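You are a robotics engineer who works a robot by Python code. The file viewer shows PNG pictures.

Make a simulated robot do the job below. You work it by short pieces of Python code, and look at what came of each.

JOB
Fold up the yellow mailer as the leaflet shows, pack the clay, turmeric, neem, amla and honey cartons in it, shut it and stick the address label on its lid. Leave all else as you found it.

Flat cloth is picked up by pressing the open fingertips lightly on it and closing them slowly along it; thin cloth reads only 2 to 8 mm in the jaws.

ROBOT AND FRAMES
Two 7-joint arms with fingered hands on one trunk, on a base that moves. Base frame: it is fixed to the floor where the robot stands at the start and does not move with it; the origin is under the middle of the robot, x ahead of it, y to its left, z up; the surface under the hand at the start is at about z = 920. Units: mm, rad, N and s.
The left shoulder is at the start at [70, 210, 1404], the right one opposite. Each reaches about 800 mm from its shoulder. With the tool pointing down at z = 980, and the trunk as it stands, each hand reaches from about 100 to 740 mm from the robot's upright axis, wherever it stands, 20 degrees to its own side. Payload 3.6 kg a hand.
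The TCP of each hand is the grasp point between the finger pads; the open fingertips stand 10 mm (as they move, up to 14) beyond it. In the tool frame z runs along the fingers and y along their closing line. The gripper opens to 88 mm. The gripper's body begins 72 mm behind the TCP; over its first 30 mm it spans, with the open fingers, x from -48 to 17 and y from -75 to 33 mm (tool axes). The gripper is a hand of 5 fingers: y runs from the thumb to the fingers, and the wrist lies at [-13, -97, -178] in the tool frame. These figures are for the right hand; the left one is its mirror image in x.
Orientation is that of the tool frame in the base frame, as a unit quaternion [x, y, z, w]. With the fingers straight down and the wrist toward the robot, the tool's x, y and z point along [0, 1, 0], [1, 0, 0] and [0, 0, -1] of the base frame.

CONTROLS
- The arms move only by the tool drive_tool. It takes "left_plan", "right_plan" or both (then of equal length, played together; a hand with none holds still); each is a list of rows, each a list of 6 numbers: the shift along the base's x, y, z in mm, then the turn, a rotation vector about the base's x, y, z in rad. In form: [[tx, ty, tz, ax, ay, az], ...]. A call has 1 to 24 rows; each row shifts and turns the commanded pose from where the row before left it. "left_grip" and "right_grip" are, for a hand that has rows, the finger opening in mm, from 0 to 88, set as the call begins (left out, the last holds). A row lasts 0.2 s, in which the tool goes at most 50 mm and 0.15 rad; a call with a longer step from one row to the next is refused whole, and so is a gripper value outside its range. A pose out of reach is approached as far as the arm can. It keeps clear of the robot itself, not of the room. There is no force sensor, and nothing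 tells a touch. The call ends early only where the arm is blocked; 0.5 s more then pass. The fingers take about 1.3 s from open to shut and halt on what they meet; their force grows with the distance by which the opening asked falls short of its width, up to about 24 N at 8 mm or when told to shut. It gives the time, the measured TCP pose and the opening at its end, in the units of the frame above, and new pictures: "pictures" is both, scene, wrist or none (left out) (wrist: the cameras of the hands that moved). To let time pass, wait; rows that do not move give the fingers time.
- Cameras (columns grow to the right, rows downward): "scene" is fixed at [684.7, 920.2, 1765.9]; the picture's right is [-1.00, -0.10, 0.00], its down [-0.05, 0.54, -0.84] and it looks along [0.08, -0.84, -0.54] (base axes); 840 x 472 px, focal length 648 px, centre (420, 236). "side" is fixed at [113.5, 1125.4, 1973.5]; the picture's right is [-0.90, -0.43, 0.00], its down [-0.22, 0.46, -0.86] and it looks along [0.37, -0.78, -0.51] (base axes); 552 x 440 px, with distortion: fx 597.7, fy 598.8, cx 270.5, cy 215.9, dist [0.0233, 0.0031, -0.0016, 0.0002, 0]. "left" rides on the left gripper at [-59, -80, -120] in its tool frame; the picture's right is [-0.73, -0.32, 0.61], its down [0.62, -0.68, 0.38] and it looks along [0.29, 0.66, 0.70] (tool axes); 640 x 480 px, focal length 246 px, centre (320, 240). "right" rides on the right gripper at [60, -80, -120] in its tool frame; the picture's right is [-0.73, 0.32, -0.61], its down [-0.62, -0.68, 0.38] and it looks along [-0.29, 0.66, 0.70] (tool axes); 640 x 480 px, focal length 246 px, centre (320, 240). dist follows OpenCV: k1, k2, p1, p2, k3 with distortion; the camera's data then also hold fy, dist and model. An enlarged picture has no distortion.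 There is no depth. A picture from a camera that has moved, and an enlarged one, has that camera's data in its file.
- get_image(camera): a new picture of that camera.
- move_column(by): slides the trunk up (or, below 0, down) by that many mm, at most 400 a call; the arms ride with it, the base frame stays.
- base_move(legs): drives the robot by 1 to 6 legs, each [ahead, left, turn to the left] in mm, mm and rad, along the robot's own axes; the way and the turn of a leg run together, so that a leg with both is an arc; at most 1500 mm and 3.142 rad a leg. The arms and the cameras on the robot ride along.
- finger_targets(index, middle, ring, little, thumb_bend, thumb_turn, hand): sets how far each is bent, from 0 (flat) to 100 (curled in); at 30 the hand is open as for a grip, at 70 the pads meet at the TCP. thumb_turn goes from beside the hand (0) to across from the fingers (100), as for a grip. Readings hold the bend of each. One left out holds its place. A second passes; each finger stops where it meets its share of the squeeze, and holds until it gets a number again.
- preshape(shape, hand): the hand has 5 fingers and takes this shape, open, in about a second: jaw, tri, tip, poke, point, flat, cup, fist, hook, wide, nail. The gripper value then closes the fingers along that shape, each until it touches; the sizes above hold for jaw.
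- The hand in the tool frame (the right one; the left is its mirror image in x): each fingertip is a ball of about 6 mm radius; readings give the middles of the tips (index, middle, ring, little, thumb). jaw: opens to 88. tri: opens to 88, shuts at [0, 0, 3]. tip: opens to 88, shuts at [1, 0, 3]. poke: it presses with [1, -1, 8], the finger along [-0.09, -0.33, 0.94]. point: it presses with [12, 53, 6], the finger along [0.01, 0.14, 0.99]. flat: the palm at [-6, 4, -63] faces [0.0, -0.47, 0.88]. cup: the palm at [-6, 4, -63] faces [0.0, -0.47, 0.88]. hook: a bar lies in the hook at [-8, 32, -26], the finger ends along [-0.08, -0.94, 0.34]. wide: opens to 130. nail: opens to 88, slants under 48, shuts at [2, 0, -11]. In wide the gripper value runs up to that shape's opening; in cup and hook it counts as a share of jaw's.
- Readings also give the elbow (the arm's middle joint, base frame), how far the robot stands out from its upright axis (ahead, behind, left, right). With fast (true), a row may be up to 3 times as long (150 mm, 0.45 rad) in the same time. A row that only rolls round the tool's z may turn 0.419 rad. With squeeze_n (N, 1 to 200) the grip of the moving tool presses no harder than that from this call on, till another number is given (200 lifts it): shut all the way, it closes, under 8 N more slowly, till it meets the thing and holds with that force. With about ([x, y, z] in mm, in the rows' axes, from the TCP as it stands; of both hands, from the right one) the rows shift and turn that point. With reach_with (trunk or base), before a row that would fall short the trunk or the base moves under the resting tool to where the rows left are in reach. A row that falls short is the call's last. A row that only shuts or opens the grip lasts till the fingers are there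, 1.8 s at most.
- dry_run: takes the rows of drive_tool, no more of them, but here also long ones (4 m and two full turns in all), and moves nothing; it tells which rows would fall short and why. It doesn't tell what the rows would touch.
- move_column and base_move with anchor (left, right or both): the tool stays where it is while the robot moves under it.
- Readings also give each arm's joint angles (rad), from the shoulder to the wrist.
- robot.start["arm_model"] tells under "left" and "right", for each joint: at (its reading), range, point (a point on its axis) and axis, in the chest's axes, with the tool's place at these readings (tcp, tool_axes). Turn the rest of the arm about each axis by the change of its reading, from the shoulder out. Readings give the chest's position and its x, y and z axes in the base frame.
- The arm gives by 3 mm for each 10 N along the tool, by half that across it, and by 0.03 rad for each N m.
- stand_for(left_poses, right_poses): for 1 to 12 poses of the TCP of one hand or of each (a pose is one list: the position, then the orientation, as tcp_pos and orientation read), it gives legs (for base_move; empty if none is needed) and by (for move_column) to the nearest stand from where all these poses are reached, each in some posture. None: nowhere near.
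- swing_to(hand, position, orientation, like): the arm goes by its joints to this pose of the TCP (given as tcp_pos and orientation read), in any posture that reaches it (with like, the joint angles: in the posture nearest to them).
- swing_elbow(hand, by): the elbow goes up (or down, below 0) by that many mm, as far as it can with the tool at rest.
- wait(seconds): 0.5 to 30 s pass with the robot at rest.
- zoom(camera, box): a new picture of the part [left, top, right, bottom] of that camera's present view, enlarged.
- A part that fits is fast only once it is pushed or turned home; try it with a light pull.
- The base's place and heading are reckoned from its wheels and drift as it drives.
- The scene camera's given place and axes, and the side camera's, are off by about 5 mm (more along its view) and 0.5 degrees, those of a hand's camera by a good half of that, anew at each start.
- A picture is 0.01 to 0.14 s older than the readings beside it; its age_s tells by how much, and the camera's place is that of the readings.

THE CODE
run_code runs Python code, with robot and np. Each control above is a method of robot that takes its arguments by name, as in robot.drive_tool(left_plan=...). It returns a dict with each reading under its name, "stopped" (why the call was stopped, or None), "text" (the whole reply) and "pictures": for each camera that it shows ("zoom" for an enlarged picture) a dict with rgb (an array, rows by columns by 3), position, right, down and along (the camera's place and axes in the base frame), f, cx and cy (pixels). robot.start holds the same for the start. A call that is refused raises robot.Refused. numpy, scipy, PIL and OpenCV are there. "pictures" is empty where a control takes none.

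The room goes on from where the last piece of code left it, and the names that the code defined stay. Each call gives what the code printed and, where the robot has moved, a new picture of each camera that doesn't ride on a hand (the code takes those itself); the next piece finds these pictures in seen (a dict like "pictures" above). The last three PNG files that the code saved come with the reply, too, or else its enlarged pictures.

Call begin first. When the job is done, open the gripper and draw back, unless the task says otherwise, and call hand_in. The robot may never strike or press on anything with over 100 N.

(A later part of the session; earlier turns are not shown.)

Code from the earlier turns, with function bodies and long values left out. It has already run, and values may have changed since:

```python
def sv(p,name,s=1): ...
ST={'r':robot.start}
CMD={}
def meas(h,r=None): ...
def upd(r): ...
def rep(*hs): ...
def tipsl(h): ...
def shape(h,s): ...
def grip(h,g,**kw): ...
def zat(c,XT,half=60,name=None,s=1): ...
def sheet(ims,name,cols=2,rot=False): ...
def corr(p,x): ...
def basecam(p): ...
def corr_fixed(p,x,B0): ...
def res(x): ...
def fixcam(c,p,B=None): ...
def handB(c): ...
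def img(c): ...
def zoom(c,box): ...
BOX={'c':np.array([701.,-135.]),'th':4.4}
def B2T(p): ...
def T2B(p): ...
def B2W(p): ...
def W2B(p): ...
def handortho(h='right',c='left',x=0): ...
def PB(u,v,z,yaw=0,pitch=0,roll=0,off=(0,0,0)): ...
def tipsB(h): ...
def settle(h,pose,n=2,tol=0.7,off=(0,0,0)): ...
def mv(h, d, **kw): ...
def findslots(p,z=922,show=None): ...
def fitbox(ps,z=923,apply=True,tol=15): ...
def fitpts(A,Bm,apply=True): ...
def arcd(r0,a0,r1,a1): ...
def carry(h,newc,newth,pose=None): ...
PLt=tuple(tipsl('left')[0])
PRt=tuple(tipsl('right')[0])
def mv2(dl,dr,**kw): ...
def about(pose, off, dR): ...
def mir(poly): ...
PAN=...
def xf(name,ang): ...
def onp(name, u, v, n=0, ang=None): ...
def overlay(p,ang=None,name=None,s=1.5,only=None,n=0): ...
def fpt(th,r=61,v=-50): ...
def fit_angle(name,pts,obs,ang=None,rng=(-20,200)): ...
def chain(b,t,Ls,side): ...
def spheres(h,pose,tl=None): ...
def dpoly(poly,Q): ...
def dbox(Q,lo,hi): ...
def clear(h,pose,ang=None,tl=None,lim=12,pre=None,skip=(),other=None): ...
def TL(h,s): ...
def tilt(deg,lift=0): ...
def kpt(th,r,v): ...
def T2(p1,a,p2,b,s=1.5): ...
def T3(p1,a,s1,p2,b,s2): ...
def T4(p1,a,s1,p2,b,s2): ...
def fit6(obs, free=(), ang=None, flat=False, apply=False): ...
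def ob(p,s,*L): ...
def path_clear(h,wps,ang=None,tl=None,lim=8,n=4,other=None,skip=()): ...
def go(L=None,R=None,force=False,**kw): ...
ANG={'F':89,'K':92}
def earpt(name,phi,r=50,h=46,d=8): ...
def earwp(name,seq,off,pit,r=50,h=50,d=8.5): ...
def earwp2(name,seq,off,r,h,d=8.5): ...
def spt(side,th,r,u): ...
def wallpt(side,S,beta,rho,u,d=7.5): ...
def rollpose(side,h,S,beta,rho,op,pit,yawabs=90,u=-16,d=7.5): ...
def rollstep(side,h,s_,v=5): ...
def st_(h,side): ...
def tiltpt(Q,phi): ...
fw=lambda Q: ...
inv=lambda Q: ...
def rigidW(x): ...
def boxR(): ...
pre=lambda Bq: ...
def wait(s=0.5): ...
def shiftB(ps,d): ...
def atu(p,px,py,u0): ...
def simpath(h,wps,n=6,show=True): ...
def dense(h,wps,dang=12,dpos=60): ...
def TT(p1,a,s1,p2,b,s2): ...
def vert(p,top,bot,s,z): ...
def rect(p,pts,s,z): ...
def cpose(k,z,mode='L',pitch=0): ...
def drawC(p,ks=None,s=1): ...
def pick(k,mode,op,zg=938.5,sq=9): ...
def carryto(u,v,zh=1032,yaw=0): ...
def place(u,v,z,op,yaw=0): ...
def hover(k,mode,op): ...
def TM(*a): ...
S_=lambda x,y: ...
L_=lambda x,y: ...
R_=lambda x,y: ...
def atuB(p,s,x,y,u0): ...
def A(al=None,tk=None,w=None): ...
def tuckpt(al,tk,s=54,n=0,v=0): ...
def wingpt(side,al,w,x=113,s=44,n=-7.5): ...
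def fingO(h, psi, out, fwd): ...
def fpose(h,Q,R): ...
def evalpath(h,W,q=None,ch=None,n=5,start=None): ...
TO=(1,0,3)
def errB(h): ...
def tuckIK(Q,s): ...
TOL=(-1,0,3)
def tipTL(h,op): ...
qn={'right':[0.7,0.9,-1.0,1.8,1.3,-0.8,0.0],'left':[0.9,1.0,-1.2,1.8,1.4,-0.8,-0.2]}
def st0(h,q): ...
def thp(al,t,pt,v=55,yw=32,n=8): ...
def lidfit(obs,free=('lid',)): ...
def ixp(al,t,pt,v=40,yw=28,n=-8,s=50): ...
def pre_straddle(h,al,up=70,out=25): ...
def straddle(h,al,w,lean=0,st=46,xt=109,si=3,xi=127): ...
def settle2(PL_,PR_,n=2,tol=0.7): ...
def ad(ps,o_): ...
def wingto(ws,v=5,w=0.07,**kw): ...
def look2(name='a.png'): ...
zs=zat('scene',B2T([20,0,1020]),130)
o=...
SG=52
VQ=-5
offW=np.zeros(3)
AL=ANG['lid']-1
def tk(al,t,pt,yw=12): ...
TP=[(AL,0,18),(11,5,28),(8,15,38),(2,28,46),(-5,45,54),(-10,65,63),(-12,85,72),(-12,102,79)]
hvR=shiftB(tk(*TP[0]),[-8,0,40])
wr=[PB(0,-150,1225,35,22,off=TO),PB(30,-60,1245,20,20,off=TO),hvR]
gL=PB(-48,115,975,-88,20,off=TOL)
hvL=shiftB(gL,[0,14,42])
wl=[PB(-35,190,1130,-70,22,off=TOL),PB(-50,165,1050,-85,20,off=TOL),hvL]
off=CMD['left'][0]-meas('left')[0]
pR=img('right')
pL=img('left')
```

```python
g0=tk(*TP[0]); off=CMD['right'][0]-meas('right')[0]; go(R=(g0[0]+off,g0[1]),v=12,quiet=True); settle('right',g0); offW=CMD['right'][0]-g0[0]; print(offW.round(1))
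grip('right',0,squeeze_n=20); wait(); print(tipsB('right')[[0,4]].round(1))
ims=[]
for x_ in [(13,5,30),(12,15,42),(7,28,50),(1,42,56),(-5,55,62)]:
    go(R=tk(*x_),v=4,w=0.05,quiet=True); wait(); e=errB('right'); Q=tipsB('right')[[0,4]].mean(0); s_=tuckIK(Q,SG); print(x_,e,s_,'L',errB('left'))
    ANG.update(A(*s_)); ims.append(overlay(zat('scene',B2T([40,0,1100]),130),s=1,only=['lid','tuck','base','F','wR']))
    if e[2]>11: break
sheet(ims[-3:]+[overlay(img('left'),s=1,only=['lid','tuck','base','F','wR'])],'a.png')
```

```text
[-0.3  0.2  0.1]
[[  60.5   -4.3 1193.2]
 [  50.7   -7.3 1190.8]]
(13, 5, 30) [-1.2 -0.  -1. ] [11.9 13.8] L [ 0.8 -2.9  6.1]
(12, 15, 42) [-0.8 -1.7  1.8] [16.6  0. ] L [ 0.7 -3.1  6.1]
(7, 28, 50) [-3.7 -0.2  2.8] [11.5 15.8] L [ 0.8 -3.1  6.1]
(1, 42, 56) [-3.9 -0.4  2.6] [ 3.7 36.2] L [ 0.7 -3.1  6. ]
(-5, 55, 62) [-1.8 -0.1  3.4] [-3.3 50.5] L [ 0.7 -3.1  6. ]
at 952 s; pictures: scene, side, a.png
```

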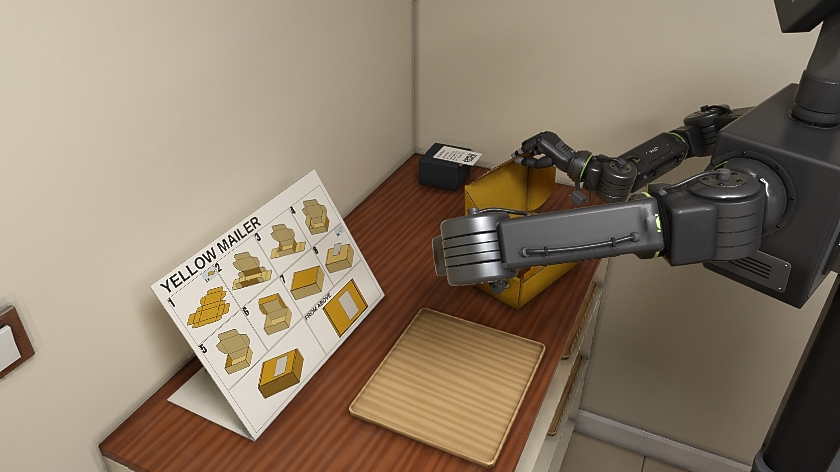

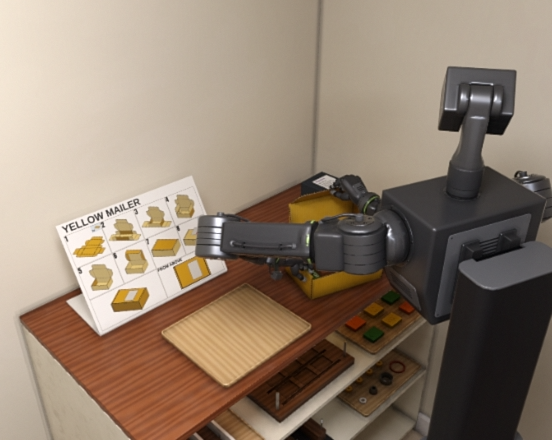

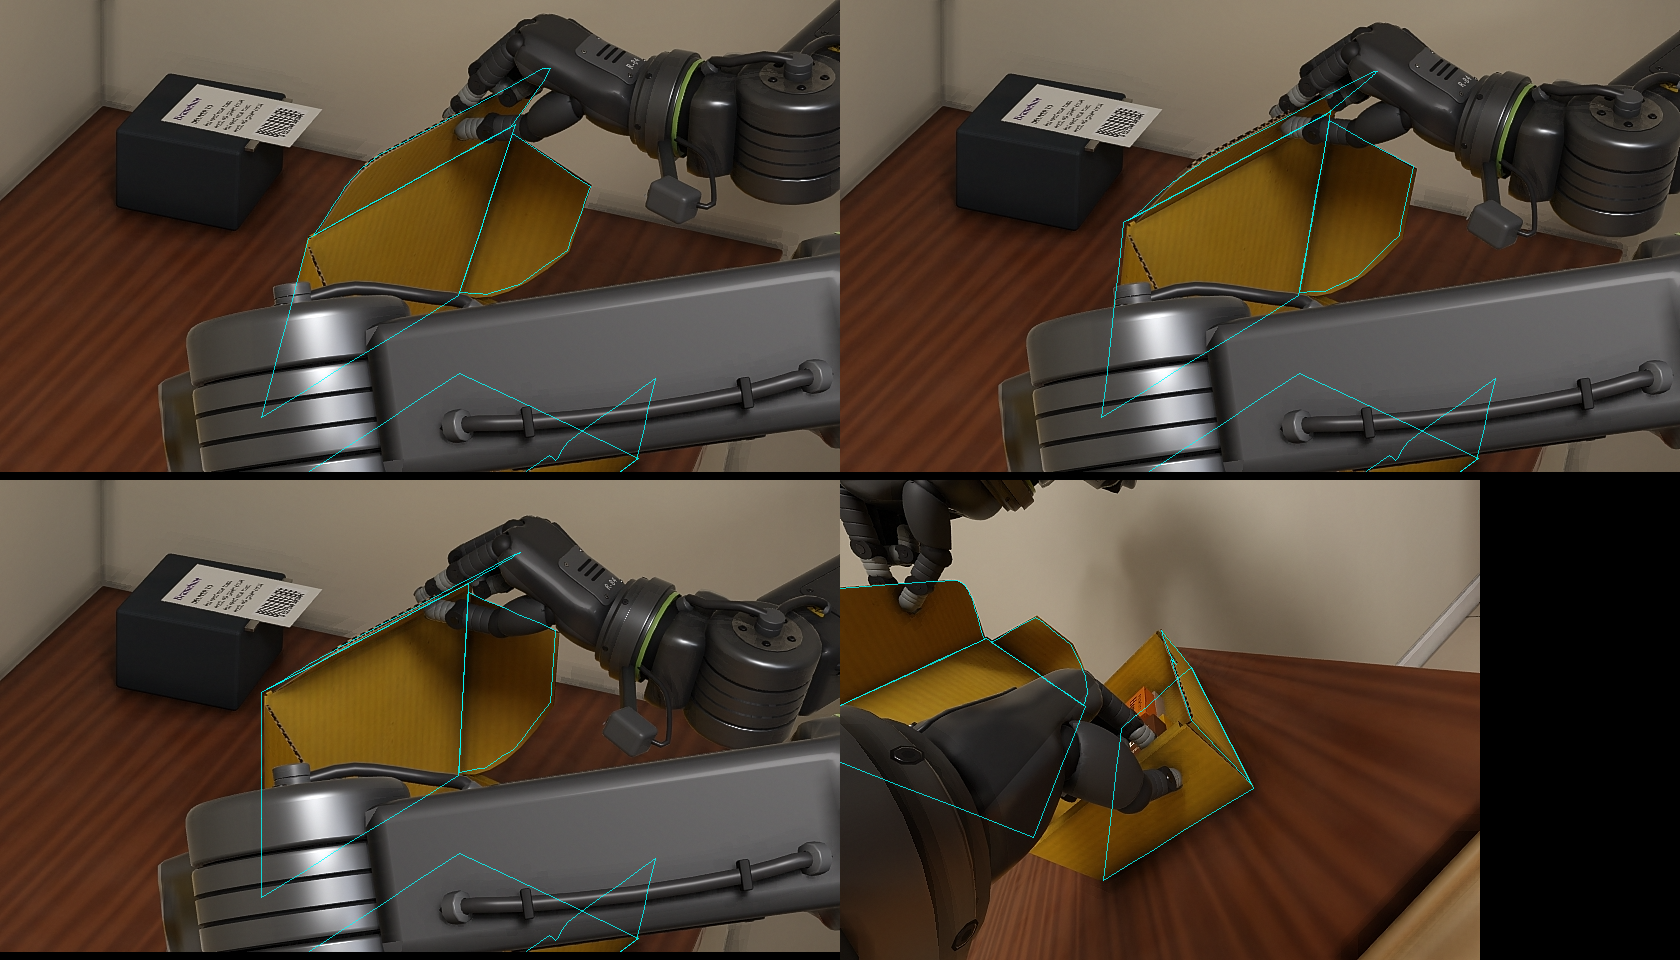

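```python
ims=[]
for x_ in [(-10,70,68),(-12,86,75),(-12,103,82)]:
    go(R=tk(*x_),v=5,w=0.05,quiet=True); wait(); e=errB('right'); Q=tipsB('right')[[0,4]].mean(0); s_=tuckIK(Q,SG); print(x_,e,s_,'L',errB('left'))
    ANG.update(A(*s_)); ims.append(overlay(zat('scene',B2T([40,0,1100]),130),s=1,only=['lid','tuck','base','F','wR']))
    if e[2]>11: break
sheet(ims[-3:]+[overlay(img('left'),s=1,only=['lid','tuck','base','F','wR'])],'a.png')
```

```text
(-10, 70, 68) [-3.6 -0.1  1.5] [-8.1 67.4] L [ 0.7 -3.1  6. ]
(-12, 86, 75) [-1.7 -0.2  2.8] [-10.7  82.5] L [ 0.6 -3.3  6. ]
(-12, 103, 82) [-1.6 -0.3  3.8] [-11.1 100.3] L [ 0.6 -3.3  6. ]
at 957 s; pictures: scene, side, a.png
```

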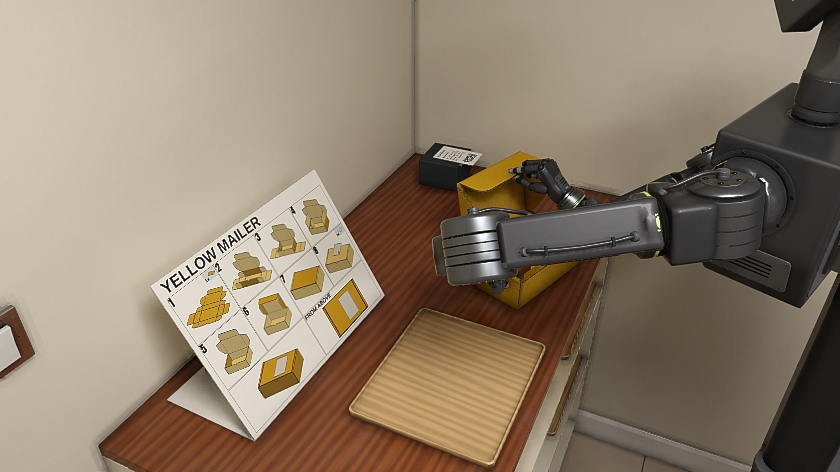

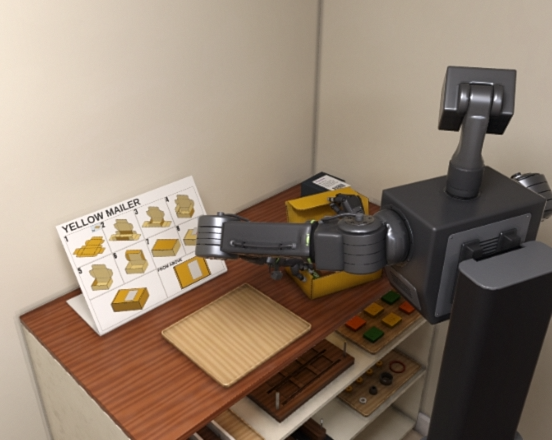

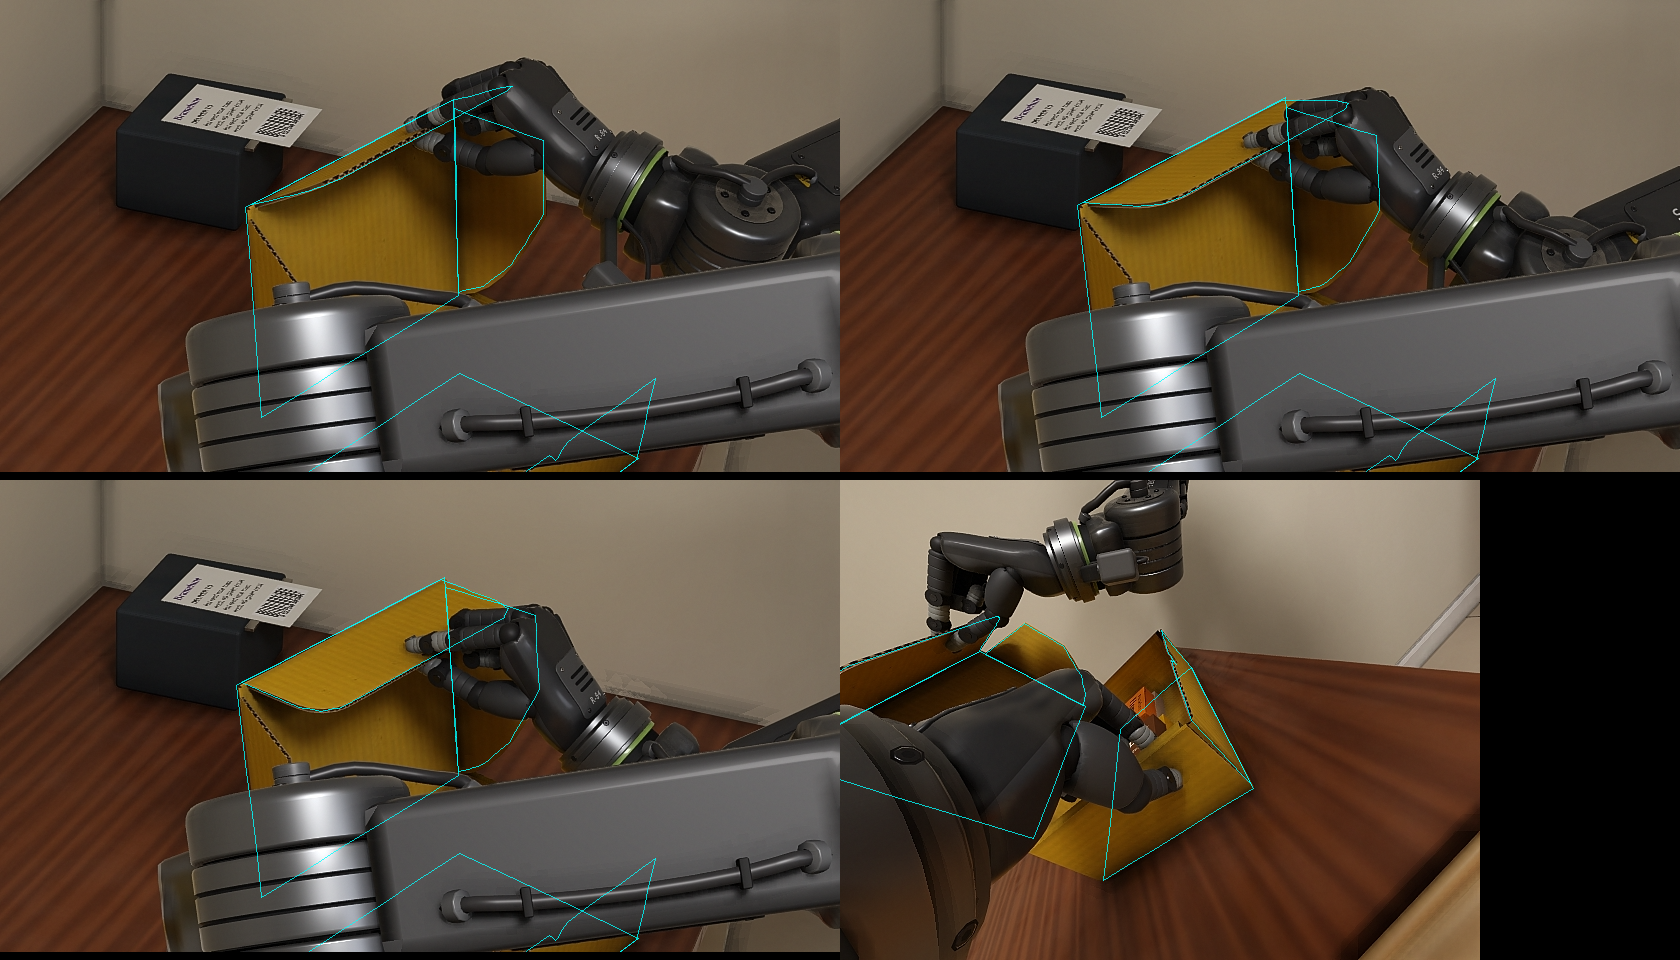

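```python
go(R=[tk(-5,85,76),tk(3,67,70)],v=7,w=0.07,quiet=True); grip('right',40,squeeze_n=200); wait()
mv('left',[0,0,5],v=2,quiet=True); grip('left',40,squeeze_n=200); wait()
ANG.update(A(4,66))
wr=[shiftB(CMD['right'],[-40,0,12]),PB(-25,-110,1195,25,50,off=TO),PB(-10,-190,1185,40,28,off=TO)]
wl=[shiftB(CMD['left'],[0,14,45]),PB(-50,175,1060,-80,20,off=TOL),PB(-20,200,1170,-55,25,off=TOL)]
print(simpath('right',wr),simpath('left',wl)); path_clear('right',wr,lim=10); path_clear('left',wl,lim=10)
```

```text
e0.1 [ 0.68  0.6  -1.43  2.15 -1.11 -1.24  1.61] [ 254. -287. 1148.] [ 398.  -32. 1143.]
e0.1 [ 0.9   1.18 -1.34  2.42 -0.46 -0.78  1.62] [ 161. -384. 1271.] [ 363. -175. 1237.]
e0.2 [ 1.72  1.36 -1.93  2.17  1.15 -0.26  0.36] [ 127. -395. 1358.] [ 396. -295. 1299.]
e0.1 [ 1.5   0.9  -2.12  1.67 -0.28  0.57  1.33] [ 557.  448. 1322.] [ 676.  240. 1155.]
e0.1 [ 1.66  1.07 -2.21  1.82 -0.33  0.52  1.45] [ 530.  495. 1351.] [ 666.  287. 1197.]
e0.1 [ 2.22  1.23 -2.53  2.08 -0.49  0.2   1.99] [ 483.  538. 1406.] [ 633.  314. 1293.]
0.20984164406861813 0.14290945776054056
0  | e0.0 q[ 0.68  0.6  -1.44  2.15 -1.11 -1.24  1.61] elb[ 254. -287. 1148.] wr[ 398.  -32. 1143.]
1  | e0.1 q[ 0.9   1.18 -1.34  2.42 -0.46 -0.78  1.62] elb[ 160. -383. 1271.] wr[ 363. -175. 1237.]
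2  | e0.1 q[ 1.82  1.36 -2.04  2.17  1.12 -0.23  0.39] elb[ 129. -395. 1365.] wr[ 396. -295. 1299.]
0 0.25[eFL:idxT=9 TL:idxT=6 IL:idxT=6] 0.50[TL:idxT=9 IL:idxT=9] | e0.0 q[ 1.5   0.9  -2.13  1.67 -0.28  0.57  1.33] elb[ 557.  448. 1322.] wr[ 676.  240. 1155.]
1  | e0.1 q[ 1.66  1.07 -2.21  1.82 -0.32  0.52  1.45] elb[ 530.  495. 1351.] wr[ 666.  287. 1197.]
2  | e0.2 q[ 2.11  1.27 -2.39  2.08 -0.74  0.24  2.21] elb[ 480.  543. 1391.] wr[ 633.  314. 1293.]
at 965 s; pictures: scene, side
```

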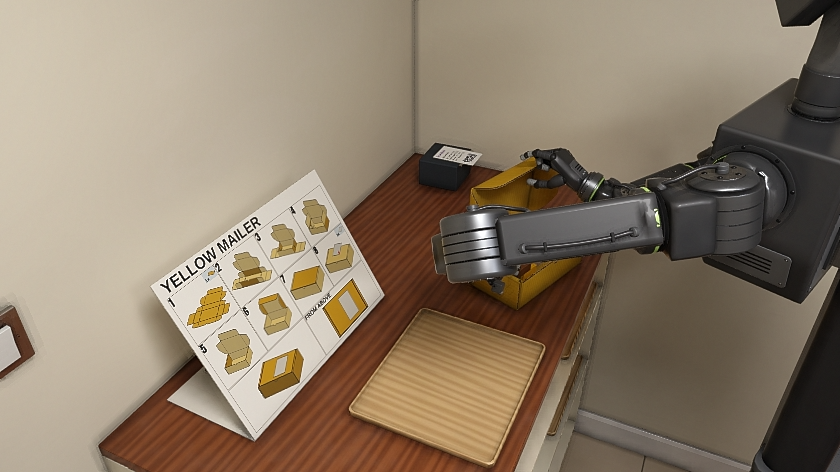

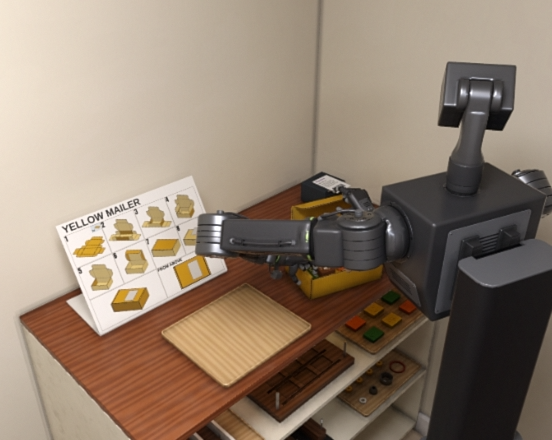

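```python
def jawpose(h,al,t,yaw,s=36,xf_=85,v=0,lift=0):
    a=A(al,t); T=onp('tuck',298+s,v,-8,a); F=onp('lid',148+xf_,0,-7.5-lift,a)
    du=F[0]-T[0]; F[1]=v+du*np.tan(np.radians(yaw)); d=F-T; L=np.linalg.norm(d); pit=np.degrees(np.arcsin(d[2]/L))
    return PB(*((T+F)/2),yaw,pit,off=(0,0,2.5)),L-12.5,pit
for al,t in ((60,66),(61,80),(62,92),(64,102),(68,100),(72,98)):
    ps,op,pit=jawpose('left',al,t,-15); print(al,t,round(op,1),round(pit,1),'tip',tuckpt(al,t,66).round(1),clear('left',ps,A(al,t,90),tl=TL('left',op),lim=5))
B0=dict(BOX); WP=((4,66),(4,96),(30,96),(60,96))
for c_ in (B0['c'],B2T([50,0,0])[:2]):
    BOX['c']=np.array(c_); print(c_)
    for h,side in (('right','R'),('left','L')):
        sg=1 if h=='left' else -1
        for psi in (25,40):
            R=fingO(h,psi,25,5); W=[fpose(h,wingpt(side,al,w),R) for al,w in WP]; print(' ',h,psi,evalpath(h,W,q=qn[h],start=st0(h,qn[h])))
        W=[jawpose(h,al,t,-sg*15)[0] for al,t in ((60,66),(62,92),(68,100))]+[PB(-50,0,1002,-sg*15,10,off=TL(h,60)[1])]; print('  jaw',evalpath(h,W,q=qn[h],start=st0(h,qn[h])))
BOX.update(B0)
```

```text
60 66 85.3 -6.6 tip [-105.1    0.  1028.7] lid:idxT=-1 tuck:thumbT=1
61 80 80.0 -1.2 tip [ -94.5    0.  1013.9] lid:idxT=-1 tuck:thumbT=1
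62 92 74.5 3.3 tip [ -83.1    0.  1003.6] lid:idxT=-1 tuck:thumbT=0
64 102 69.2 7.9 tip [-72.5   0.  994.2] lid:idxT=-1 tuck:thumbT=0
68 100 70.2 11.3 tip [-74.6   0.  984.1] lid:idxT=-1 tuck:thumbT=0
72 98 71.2 14.6 tip [-75.9   0.  973.8] lid:idxT=-1 tuck:thumbT=0
[620.32 -43.76]
  right 25 e0 margin0.40 |q6|min0.57 elb-371 wr-282 q[ 0.4  1.1 -0.9  2.1  0.9 -0.6  0.6]
  right 40 e0 margin0.52 |q6|min0.50 elb-370 wr-311 q[ 0.5  1.1 -1.   2.   1.3 -0.5 -0.1]
  jaw e0 margin0.05 |q6|min1.29 elb-293 wr-27 q[ 1.   0.5 -1.8  2.1  0.1 -1.4  1.5]
  left 25 e0 margin0.35 |q6|min0.57 elb499 wr230 q[ 0.6  1.1 -1.1  2.1  0.7 -0.6  0.8]
  left 40 e0 margin0.46 |q6|min0.43 elb499 wr244 q[ 0.6  1.1 -1.2  2.   1.1 -0.4  0.2]
  jaw e0 margin0.02 |q6|min1.34 elb296 wr9 q[ 1.2  0.4 -1.9  2.1  0.2 -1.4  1.7]
[667.65 -59.88]
  right 25 e0 margin0.57 |q6|min0.61 elb-360 wr-298 q[ 0.5  1.  -1.   1.9  1.1 -0.6  0.4]
  right 40 e0 margin0.55 |q6|min0.59 elb-359 wr-327 q[ 0.6  1.  -1.   1.8  1.4 -0.6 -0.2]
  jaw e0 margin0.03 |q6|min1.22 elb-281 wr-43 q[ 0.8  0.5 -1.4  2.   0.1 -1.3  1.3]
  left 25 e0 margin0.54 |q6|min0.57 elb470 wr214 q[ 0.7  1.  -1.2  2.   0.9 -0.6  0.7]
  left 40 e0 margin0.66 |q6|min0.48 elb466 wr228 q[ 0.7  1.  -1.2  1.8  1.3 -0.5  0. ]
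  jaw e0 margin0.06 |q6|min1.24 elb286 wr-7 q[ 1.   0.5 -1.6  2.   0.2 -1.3  1.4]
at 965 s; pictures: none, as the robot has not moved
```

```python
RF={h:fingO(h,32,25,5) for h in ('left','right')}
preL=fpose('left',wingpt('L',4,66)+[-10,45,45],RF['left']); preR=fpose('right',wingpt('R',4,66)+[-10,-45,45],RF['right'])
wr=[shiftB(CMD['right'],[-38,0,12]),PB(-28,-100,1180,18,55,off=TO),PB(-20,-170,1160,22,35,off=TO),preR]
wl=[shiftB(CMD['left'],[0,14,45]),PB(-50,180,1070,-70,28,off=TOL),PB(-30,200,1130,-40,30,off=TOL),preL]
print(simpath('right',wr),simpath('left',wl)); path_clear('right',wr,lim=10); path_clear('left',wl,lim=10)
go(L=dense('left',wl),v=25,w=0.1); go(R=dense('right',wr),v=25,w=0.1)
shape('left','point'); shape('right','point'); wait(); print(tipsl('left'),tipsl('right'))
pL=img('left'); pR=img('right'); zs=zat('scene',B2T([20,0,1050]),130)
sheet([overlay(p_,s=1,only=['lid','tuck','base','F','wR','wL']) for p_ in (pL,pR,zs)],'a.png')
```

```text
e0.1 [ 0.68  0.6  -1.43  2.14 -1.11 -1.24  1.62] [ 255. -287. 1148.] [ 400.  -33. 1143.]
e0.1 [ 0.78  1.05 -1.36  2.41 -0.68 -1.    1.65] [ 178. -369. 1234.] [ 358. -140. 1204.]
e0.1 [ 1.02  1.31 -1.39  2.37 -0.02 -0.67  1.4 ] [ 132. -391. 1304.] [ 364. -222. 1253.]
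e0.2 [ 1.48  1.28 -1.7   1.93  1.82 -0.56 -0.05] [ 152. -395. 1341.] [ 433. -335. 1282.]
e0.1 [ 1.5   0.9  -2.12  1.67 -0.28  0.57  1.33] [ 557.  448. 1322.] [ 676.  240. 1155.]
e0.3 [ 1.49  1.21 -2.04  1.9  -0.17  0.41  1.31] [ 501.  526. 1329.] [ 641.  313. 1184.]
e0.3 [ 1.76  1.37 -2.21  2.23 -0.1  -0.21  1.49] [ 466.  557. 1352.] [ 578.  311. 1238.]
e0.3 [ 2.1   1.17 -2.44  2.    1.93 -0.3   0.01] [ 500.  523. 1403.] [ 650.  302. 1283.]
0.24439603529599915 0.27826498306136477
0  | e0.0 q[ 0.68  0.6  -1.43  2.14 -1.11 -1.24  1.62] elb[ 255. -287. 1148.] wr[ 400.  -32. 1143.]
1  | e0.0 q[ 0.77  1.05 -1.35  2.41 -0.68 -1.    1.64] elb[ 177. -369. 1233.] wr[ 358. -140. 1204.]
2  | e0.0 q[ 1.    1.31 -1.36  2.37 -0.02 -0.67  1.4 ] elb[ 131. -391. 1303.] wr[ 364. -222. 1253.]
3  | e0.1 q[ 1.89  1.23 -2.19  1.93  2.   -0.43 -0.15] elb[ 163. -394. 1378.] wr[ 433. -335. 1282.]
0 0.25[eFL:idxT=9 TL:idxT=6 IL:idxT=6] 0.50[TL:idxT=9 IL:idxT=9] | e0.0 q[ 1.5   0.9  -2.13  1.67 -0.28  0.57  1.33] elb[ 557.  448. 1322.] wr[ 676.  240. 1155.]
1  | e0.0 q[ 1.48  1.21 -2.03  1.9  -0.18  0.41  1.32] elb[ 501.  526. 1329.] wr[ 641.  313. 1184.]
2  | e0.0 q[ 1.72  1.37 -2.17  2.23 -0.05 -0.21  1.44] elb[ 465.  558. 1350.] wr[ 578.  311. 1238.]
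3  | e26.2 q[ 2.06  1.14 -2.46  1.9  -0.69  0.3   2.61] elb[ 507.  516. 1401.] wr[ 670.  313. 1268.]
L t969 T [ 675.3  162.3 1139.3] err [-0.4 -2.3  3.9] rot [ 0.1 -0.4 -0.1] g 39.9 elbT [ 499.  523. 1402.] q [ 2.07  1.18 -2.41  2.01  1.88 -0.32  0.05]
Traceback (most recent call last):
  File "code184", line 6, in <module>
    go(L=dense('left',wl),v=25,w=0.1); go(R=dense('right',wr),v=25,w=0.1)
                                       ~~^^^^^^^^^^^^^^^^^^^^^^^^^^^^^^^^
  File "code62", line 11, in go
    raise RuntimeError('precheck %s e%.1f elb%s wr%s q%s at %s'%(h,e,eb.round(0),wr.round(0),q.round(2),W2T(p).round(0)))
RuntimeError: precheck right e0.0 elb[ 127. -393. 1326.] wr[ 382. -260. 1268.] q[ 1.19  1.35 -1.49  2.26  0.47 -0.47  1.08] at [ 542. -214. 1153.]
at 969 s; pictures: scene, side
```

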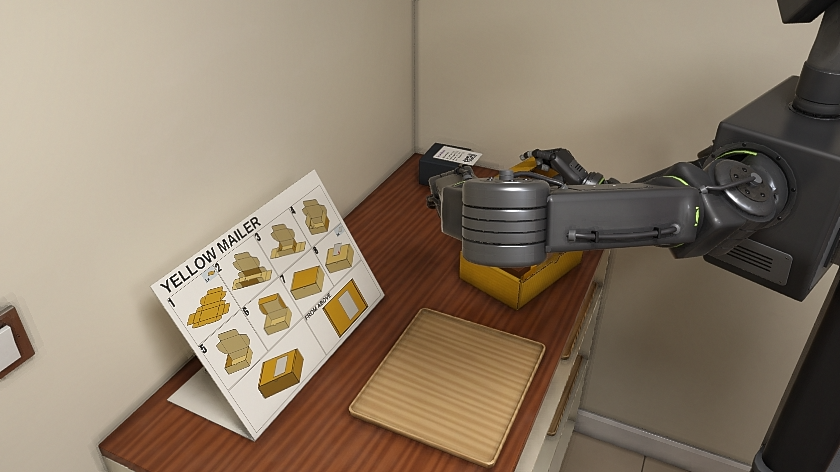

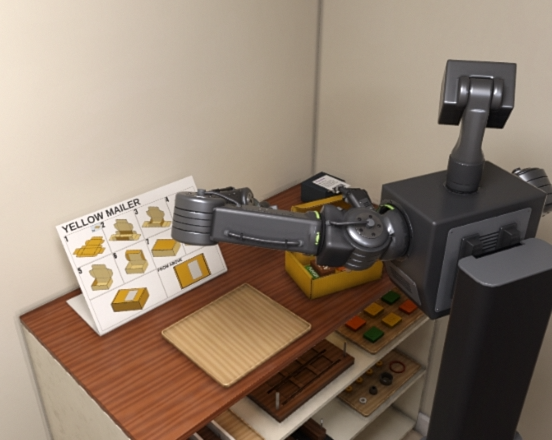

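```python
go(R=dense('right',wr[:2]),v=25,w=0.1); upd(robot.swing_elbow(hand='right',by=-100)); rep('right')
go(R=dense('right',wr[2]),v=25,w=0.1); upd(robot.swing_elbow(hand='right',by=-60)); rep('right')
go(R=dense('right',wr[3]),v=25,w=0.1)
upd(robot.swing_elbow(hand='left',by=-130)); rep('left')
shape('left','point'); shape('right','point'); wait(); print(tipsl('left'),tipsl('right'))
pL=img('left'); pR=img('right'); zs=zat('scene',B2T([20,0,1050]),130)
overlay(pL,s=1.5,name='a.png',only=['lid','tuck','base','F','wR','wL']); overlay(pR,s=1.5,name='b.png',only=['lid','tuck','base','F','wR','wL']); overlay(zs,s=1.5,name='c.png',only=['lid','tuck','base','F','wR','wL'])
```

```text
R t971 T [ 559.  -131.  1181.8] err [-0.1 -0.7  0.1] rot [-0.   0.3  0.1] g 40.7 elbT [ 164. -361. 1219.] q [ 0.62  1.02 -1.2   2.41 -0.67 -0.95  1.56]
R t972 T [ 559.  -130.6 1182. ] err [-0.1 -0.2  0.3] rot [-0.1  0.2  0.1] g 40.7 elbT [ 115. -282. 1119.] q [ 0.08  0.72 -0.56  2.41 -0.45 -0.7   1.02]
R t975 T [ 542.7 -198.4 1164.8] err [-2.2  1.   2.3] rot [-0.2  0.4  0. ] g 40.7 elbT [ 111. -371. 1230.] q [ 0.3   1.14 -0.58  2.38  0.22 -0.71  0.94]
R t976 T [ 542.7 -198.  1164.8] err [-2.2  1.3  2.3] rot [-0.2  0.2  0.1] g 40.7 elbT [ 104. -336. 1176.] q [ 0.11  0.94 -0.31  2.38  0.38 -0.78  0.61]
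R t978 T [ 536.3 -243.1 1133.4] err [-0.6 -0.6 -0.7] rot [-0.2  0.2  0.2] g 40.7 elbT [ 144. -373. 1241.] q [ 0.52  1.1  -0.53  1.94  1.51 -0.95  0.01]
L t980 T [ 674.2  161.1 1139.3] err [-1.6 -3.4  3.9] rot [ 0.1 -0.5 -0.1] g 39.9 elbT [ 471.  531. 1278.] q [ 0.73  1.2  -0.82  2.01  1.49 -0.79  0.16]
[[-12.1  52.1   0.1]
 [  8.3  -6.5 -48.1]
 [ 21.   -7.9 -52.8]
 [ 30.7  -7.5 -56.2]
 [-15.   26.  -22.5]] [[ 11.4  52.2   0.7]
 [ -8.8  -5.6 -48.1]
 [-20.8  -7.7 -51.9]
 [-30.9  -8.9 -55.6]
 [ 14.7  26.6 -23. ]]
at 983 s; pictures: scene, side, a.png, b.png, c.png
```

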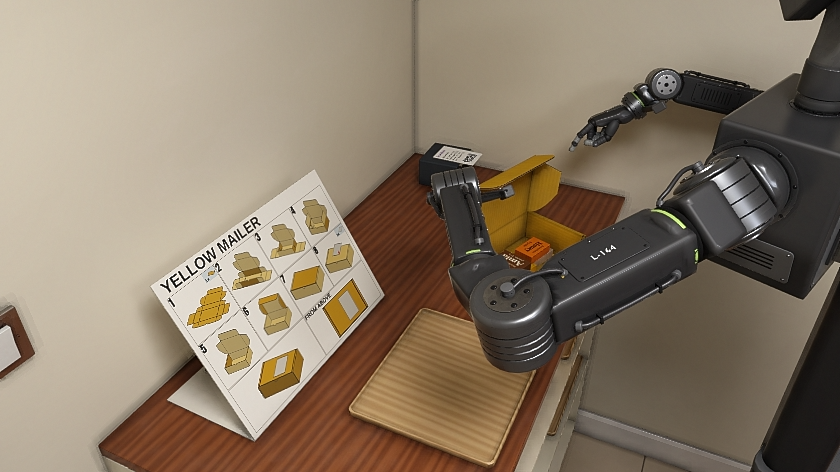

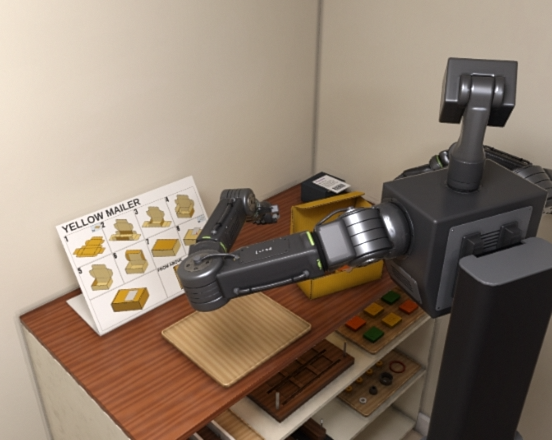

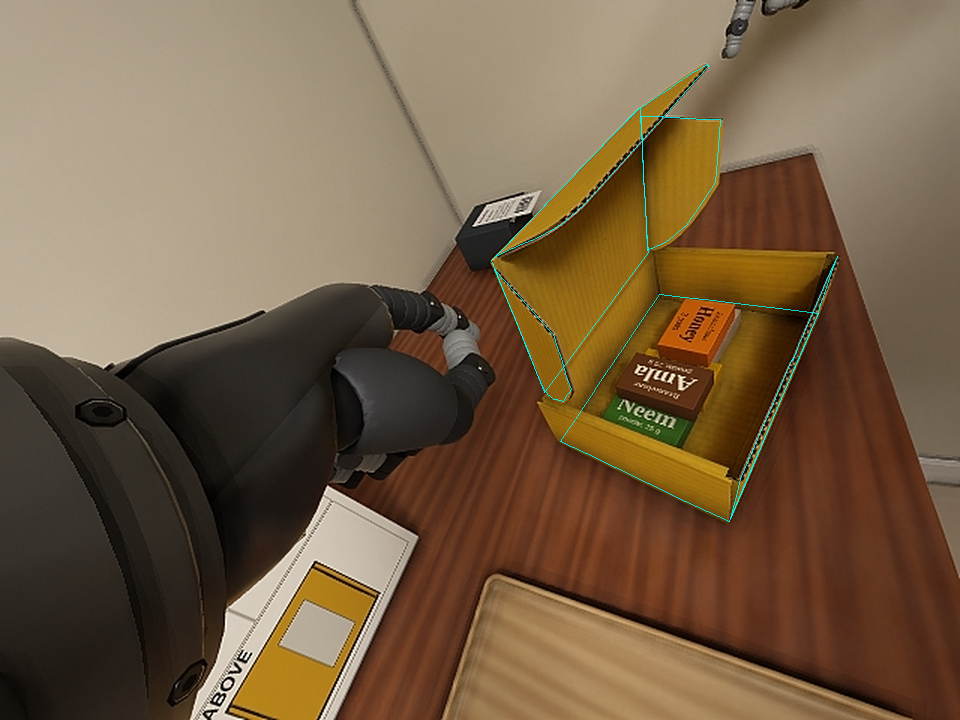

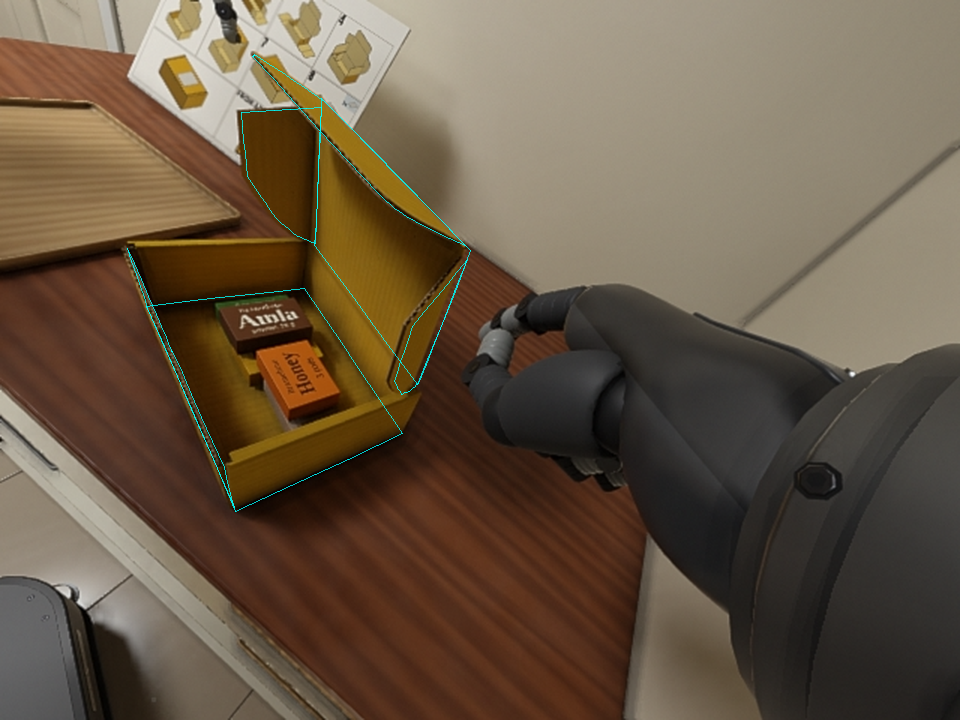

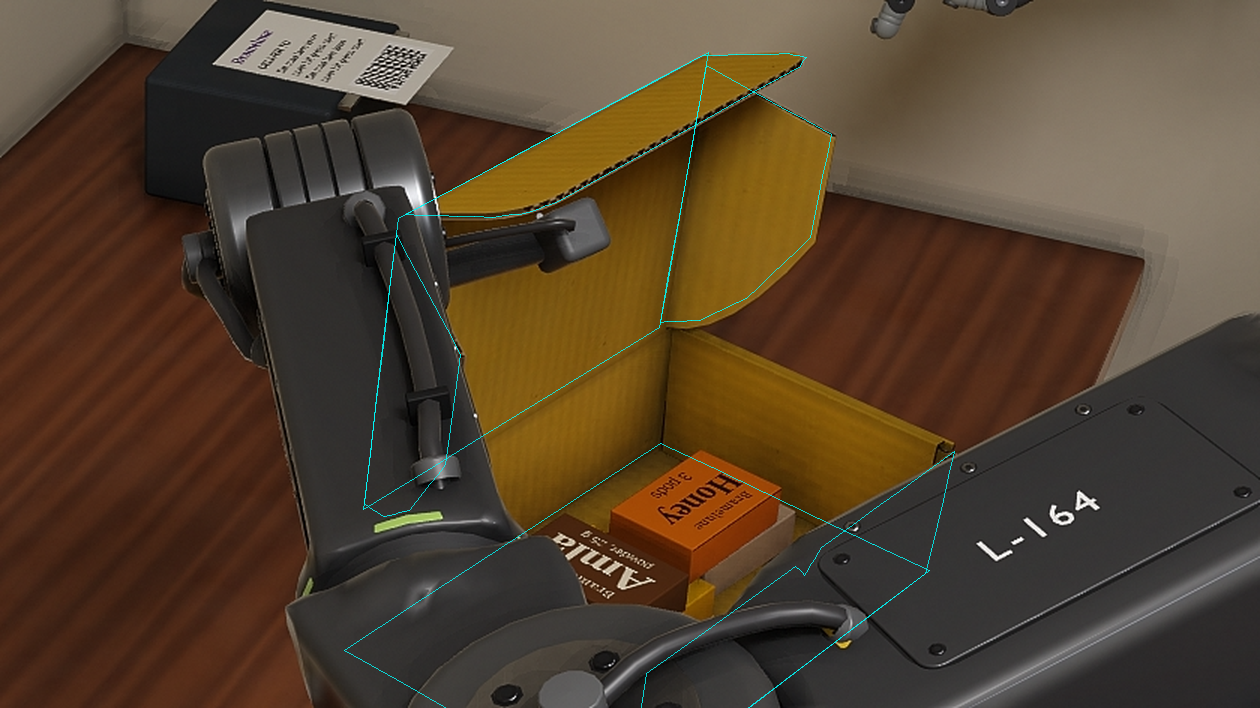

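```python
print(BOX,ANG)
rep()
```

```text
{'c': array([620.32, -43.76]), 'th': np.float64(-18.813797449496338)} {'F': np.float64(86.86420411236672), 'K': 89, 'eFR': 97, 'eKR': 97, 'lid': 5, 'eFL': 92, 'eKL': 90, 'SR': 90, 'TR': 90, 'IR': 90, 'SL': 90, 'TL': 90, 'IL': 90, 'tuck': 66, 'wL': np.float64(67.75187063490785), 'wR': np.float64(65.47477175301634)}
L t984 T [ 674.3  160.7 1139.2] err [-1.5 -3.8  3.8] rot [ 0.1 -0.2 -0. ] g 80.5 elbT [ 471.  531. 1278.] q [ 0.73  1.2  -0.82  2.01  1.49 -0.79  0.16]
R t984 T [ 535.3 -242.  1135.9] err [-1.7  0.5  1.8] rot [-0.3  0.2  0.2] g 0.1 elbT [ 142. -378. 1246.] q [ 0.54  1.11 -0.56  1.94  1.51 -0.93  0.02]
at 983 s; pictures: none, as the robot has not moved
```

```python
ps=zat('scene',B2T([30,0,1040]),130); overlay(ps,name='a.png',s=1.0)
pl=img('left'); pr=img('right')
sheet([overlay(pl,s=1.3),overlay(pr,s=1.3)],'b.png')
pz=zat('side',B2T([30,0,1040]),90); sv(pz,'c.png',1.3)
print(tipsB('left').round(0),tipsB('right').round(0)); print(PLt,PRt)
print(wingpt('L',5,67),wingpt('R',5,66))
print(PAN)
```

```text
[[  22.  174. 1151.]
 [ -14.  237. 1181.]
 [  -8.  250. 1181.]
 [  -3.  258. 1181.]
 [  -0.  193. 1169.]] [[  21. -179. 1147.]
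 [ -15. -241. 1178.]
 [ -10. -253. 1177.]
 [  -5. -263. 1177.]
 [  -1. -198. 1166.]]
(np.float64(-12.4), np.float64(53.2), np.float64(0.1)) (np.float64(12.7), np.float64(53.5), np.float64(-1.1))
[  30.96  132.1  1101.78] [  31.39 -132.75 1101.82]
{'base': (None, None, None, [(-77, -118.5), (-77, 118.5), (77, 118.5), (77, -118.5)]), 'F': ('base', (-77, 0), (0, 1, 0), [(-77, -115.5), (-147, -115.5), (-147, -10), (-137, 0), (-147, 10), (-147, 115.5), (-77, 115.5)]), 'K': ('base', (77, 0), (0, -1, 0), [(77, -115.5), (148, -115.5), (148, 115.5), (77, 115.5)]), 'lid': ('K', (148, 0), (0, -1, 0), [(148, -108), (298, -108), (298, 108), (148, 108)]), 'tuck': ('lid', (298, 0), (0, -1, 0), [(298, -103), (345, -103), (358, -98), (364, -85), (364, 85), (358, 98), (345, 103), (298, 103)]), 'eFL': ('F', (0, 115.5), (1, 0, 0), [(-80, 115.5), (-80, 184), (-84, 187), (-129, 187), (-141, 164), (-144.5, 115.5)]), 'eKL': ('K', (0, 115.5), (1, 0, 0), [(80, 115.5), (80, 184), (84, 187), (130, 187), (142, 164), (145.5, 115.5)]), 'SL': ('base', (0, 118.5), (1, 0, 0), [(-78, 118.5), (-78, 188.5), (78, 188.5), (78, 118.5)]), 'TL': ('SL', (0, 188.5), (1, 0, 0), [(-74, 188.5), (-74, 195.5), (74, 195.5), (74, 188.5)]), 'IL': ('TL', (0, 195.5), (1, 0, 0), [(-74, 195.5), (-70, 264), (-56, 264), (-53, 267.5), (-27, 267.5), (-25, 264), (25, 264), (27, 267.5), (53, 267.5), (56, 264), (70, 264), (74, 195.5)]), 'wL': ('lid', (0, 108), (1, 0, 0), [(151, 108), (157, 126), (175, 146), (215, 169), (270, 169), (291, 108)]), 'eFR': ('F', (0, -115.5), (-1, 0, 0), [(-80, -115.5), (-80, -184), (-84, -187), (-129, -187), (-141, -164), (-144.5, -115.5)]), 'eKR': ('K', (0, -115.5), (-1, 0, 0), [(80, -115.5), (80, -184), (84, -187), (130, -187), (142, -164), (145.5, -115.5)]), 'SR': ('base', (0, -118.5), (-1, 0, 0), [(-78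, -118.5), (-78, -188.5), (78, -188.5), (78, -118.5)]), 'TR': ('SR', (0, -188.5), (-1, 0, 0), [(-74, -188.5), (-74, -195.5), (74, -195.5), (74, -188.5)]), 'IR': ('TR', (0, -195.5), (-1, 0, 0), [(-74, -195.5), (-70, -264), (-56, -264), (-53, -267.5), (-27, -267.5), (-25, -264), (25, -264), (27, -267.5), (53, -267.5), (56, -264), (70, -264), (74, -195.5)]), 'wR': ('lid', (0, -108), (-1, 0, 0), [(151, -108), (157, -126), (175, -146), (215, -169), (270, -169), (291, -108)])}
at 983 s; pictures: a.png, b.png, c.png
```

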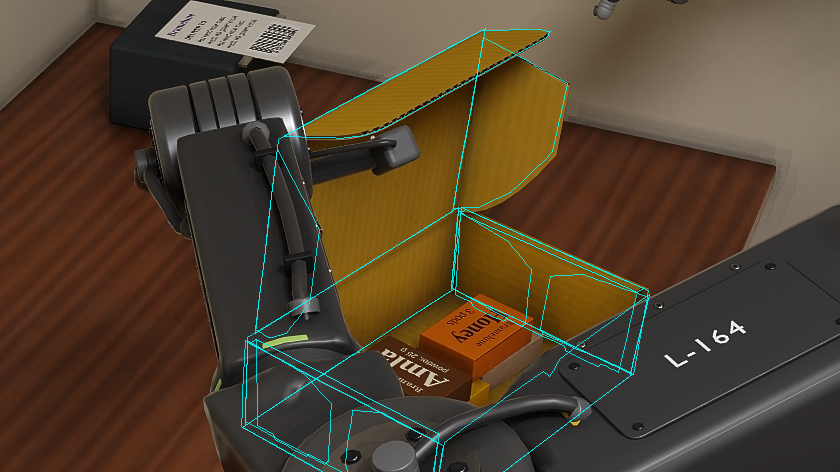

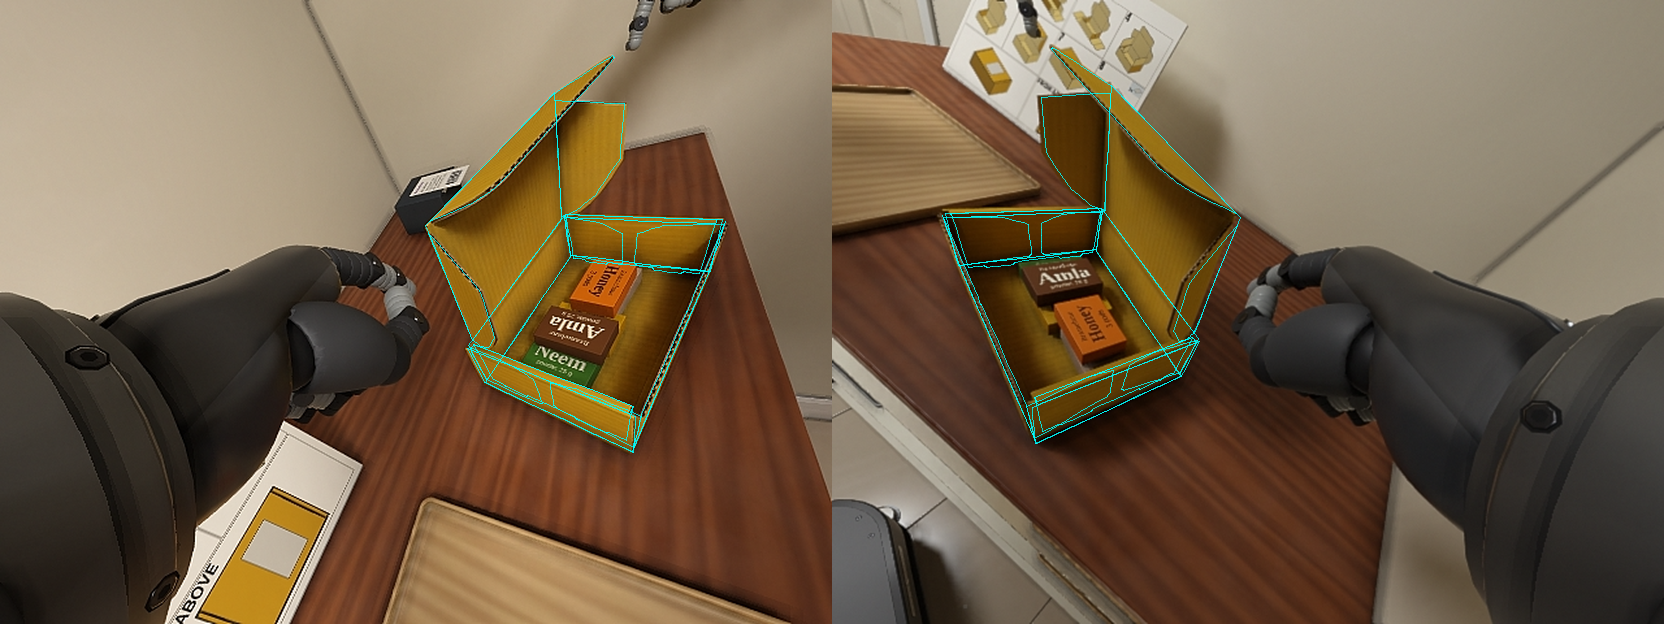

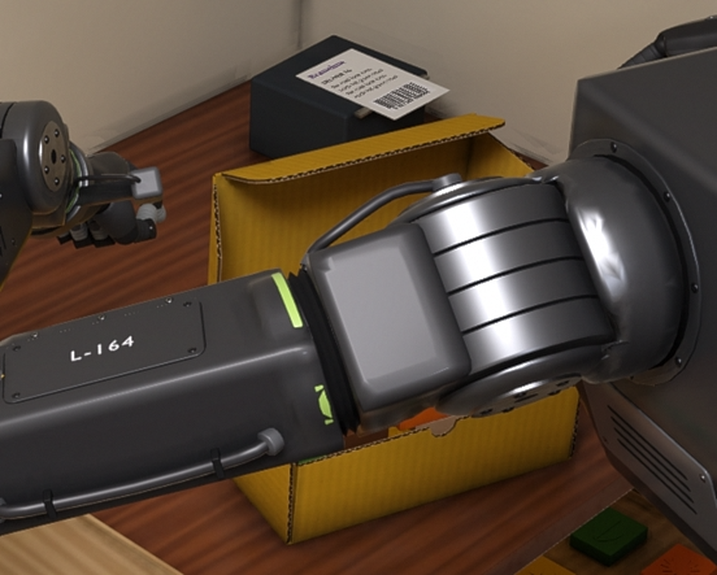

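```python
def both(al,w,**k): return fpose('left',wingpt('L',al,w,**k),RF['left']),fpose('right',wingpt('R',al,w,**k),RF['right'])
for al,w in [(5,58),(5,75),(5,96),(30,96),(50,96),(60,96)]:
    a,b=both(al,w)
    print(al,w,wingpt('L',al,w).round(0),'|',clear('left',a,A(al,66,max(w,67)),TL('left','point'),lim=14,other=(b,)),'|',clear('right',b,A(al,66,max(w,66)),TL('right','point'),lim=14))
a,b=both(5,54)
go(L=a,R=b,v=20)
oL,oR=settle2(a,b); print(oL.round(1),oR.round(1))
print(tipsB('left')[0].round(1),tipsB('right')[0].round(1),wingpt('L',5,54).round(1))
```

```text
5 58 [  35.  138. 1102.] | wL:idxT=7 | wR:idxT=6
5 75 [  28.  127. 1102.] | wL:idxT=0 | wR:idxT=0
5 96 [  24.  111. 1101.] | wL:idxT=0 | wR:idxT=0
30 96 [ -17.  111. 1068.] | wL:idxT=0 | wR:idxT=0
50 96 [ -37.  111. 1031.] | wL:idxT=0 | wR:idxT=0
60 96 [ -42.  111. 1010.] | lid:idx1=14 eFL:idxT=14 SL:idxT=12 TL:idxT=10 IL:idxT=10 wL:idxT=0 | eFR:idxT=12 SR:idxT=11 TR:idxT=9 IR:idxT=9 wR:idxT=0
L t985 T [ 675.2  121.6 1093.9] err [-1.6 -2.6  3.8] rot [ 0.1 -0.4 -0.3] g 80.5 elbT [ 488.  503. 1241.] q [ 0.7   1.05 -0.89  1.94  1.31 -0.76  0.22]
R t985 T [ 559.6 -209.8 1089.1] err [-2.8  1.5  0.2] rot [-0.3  0.2  0.2] g 0.1 elbT [ 169. -358. 1210.] q [ 0.54  0.97 -0.65  1.89  1.35 -0.89  0.06]
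[ 1.4  3.3 -2.6] [ 2.6 -2.2 -0.7]
[  36.9  140.1 1103.3] [  37.4 -140.9 1099.9] [  37.3  139.9 1102.3]
at 987 s; pictures: scene, side
```

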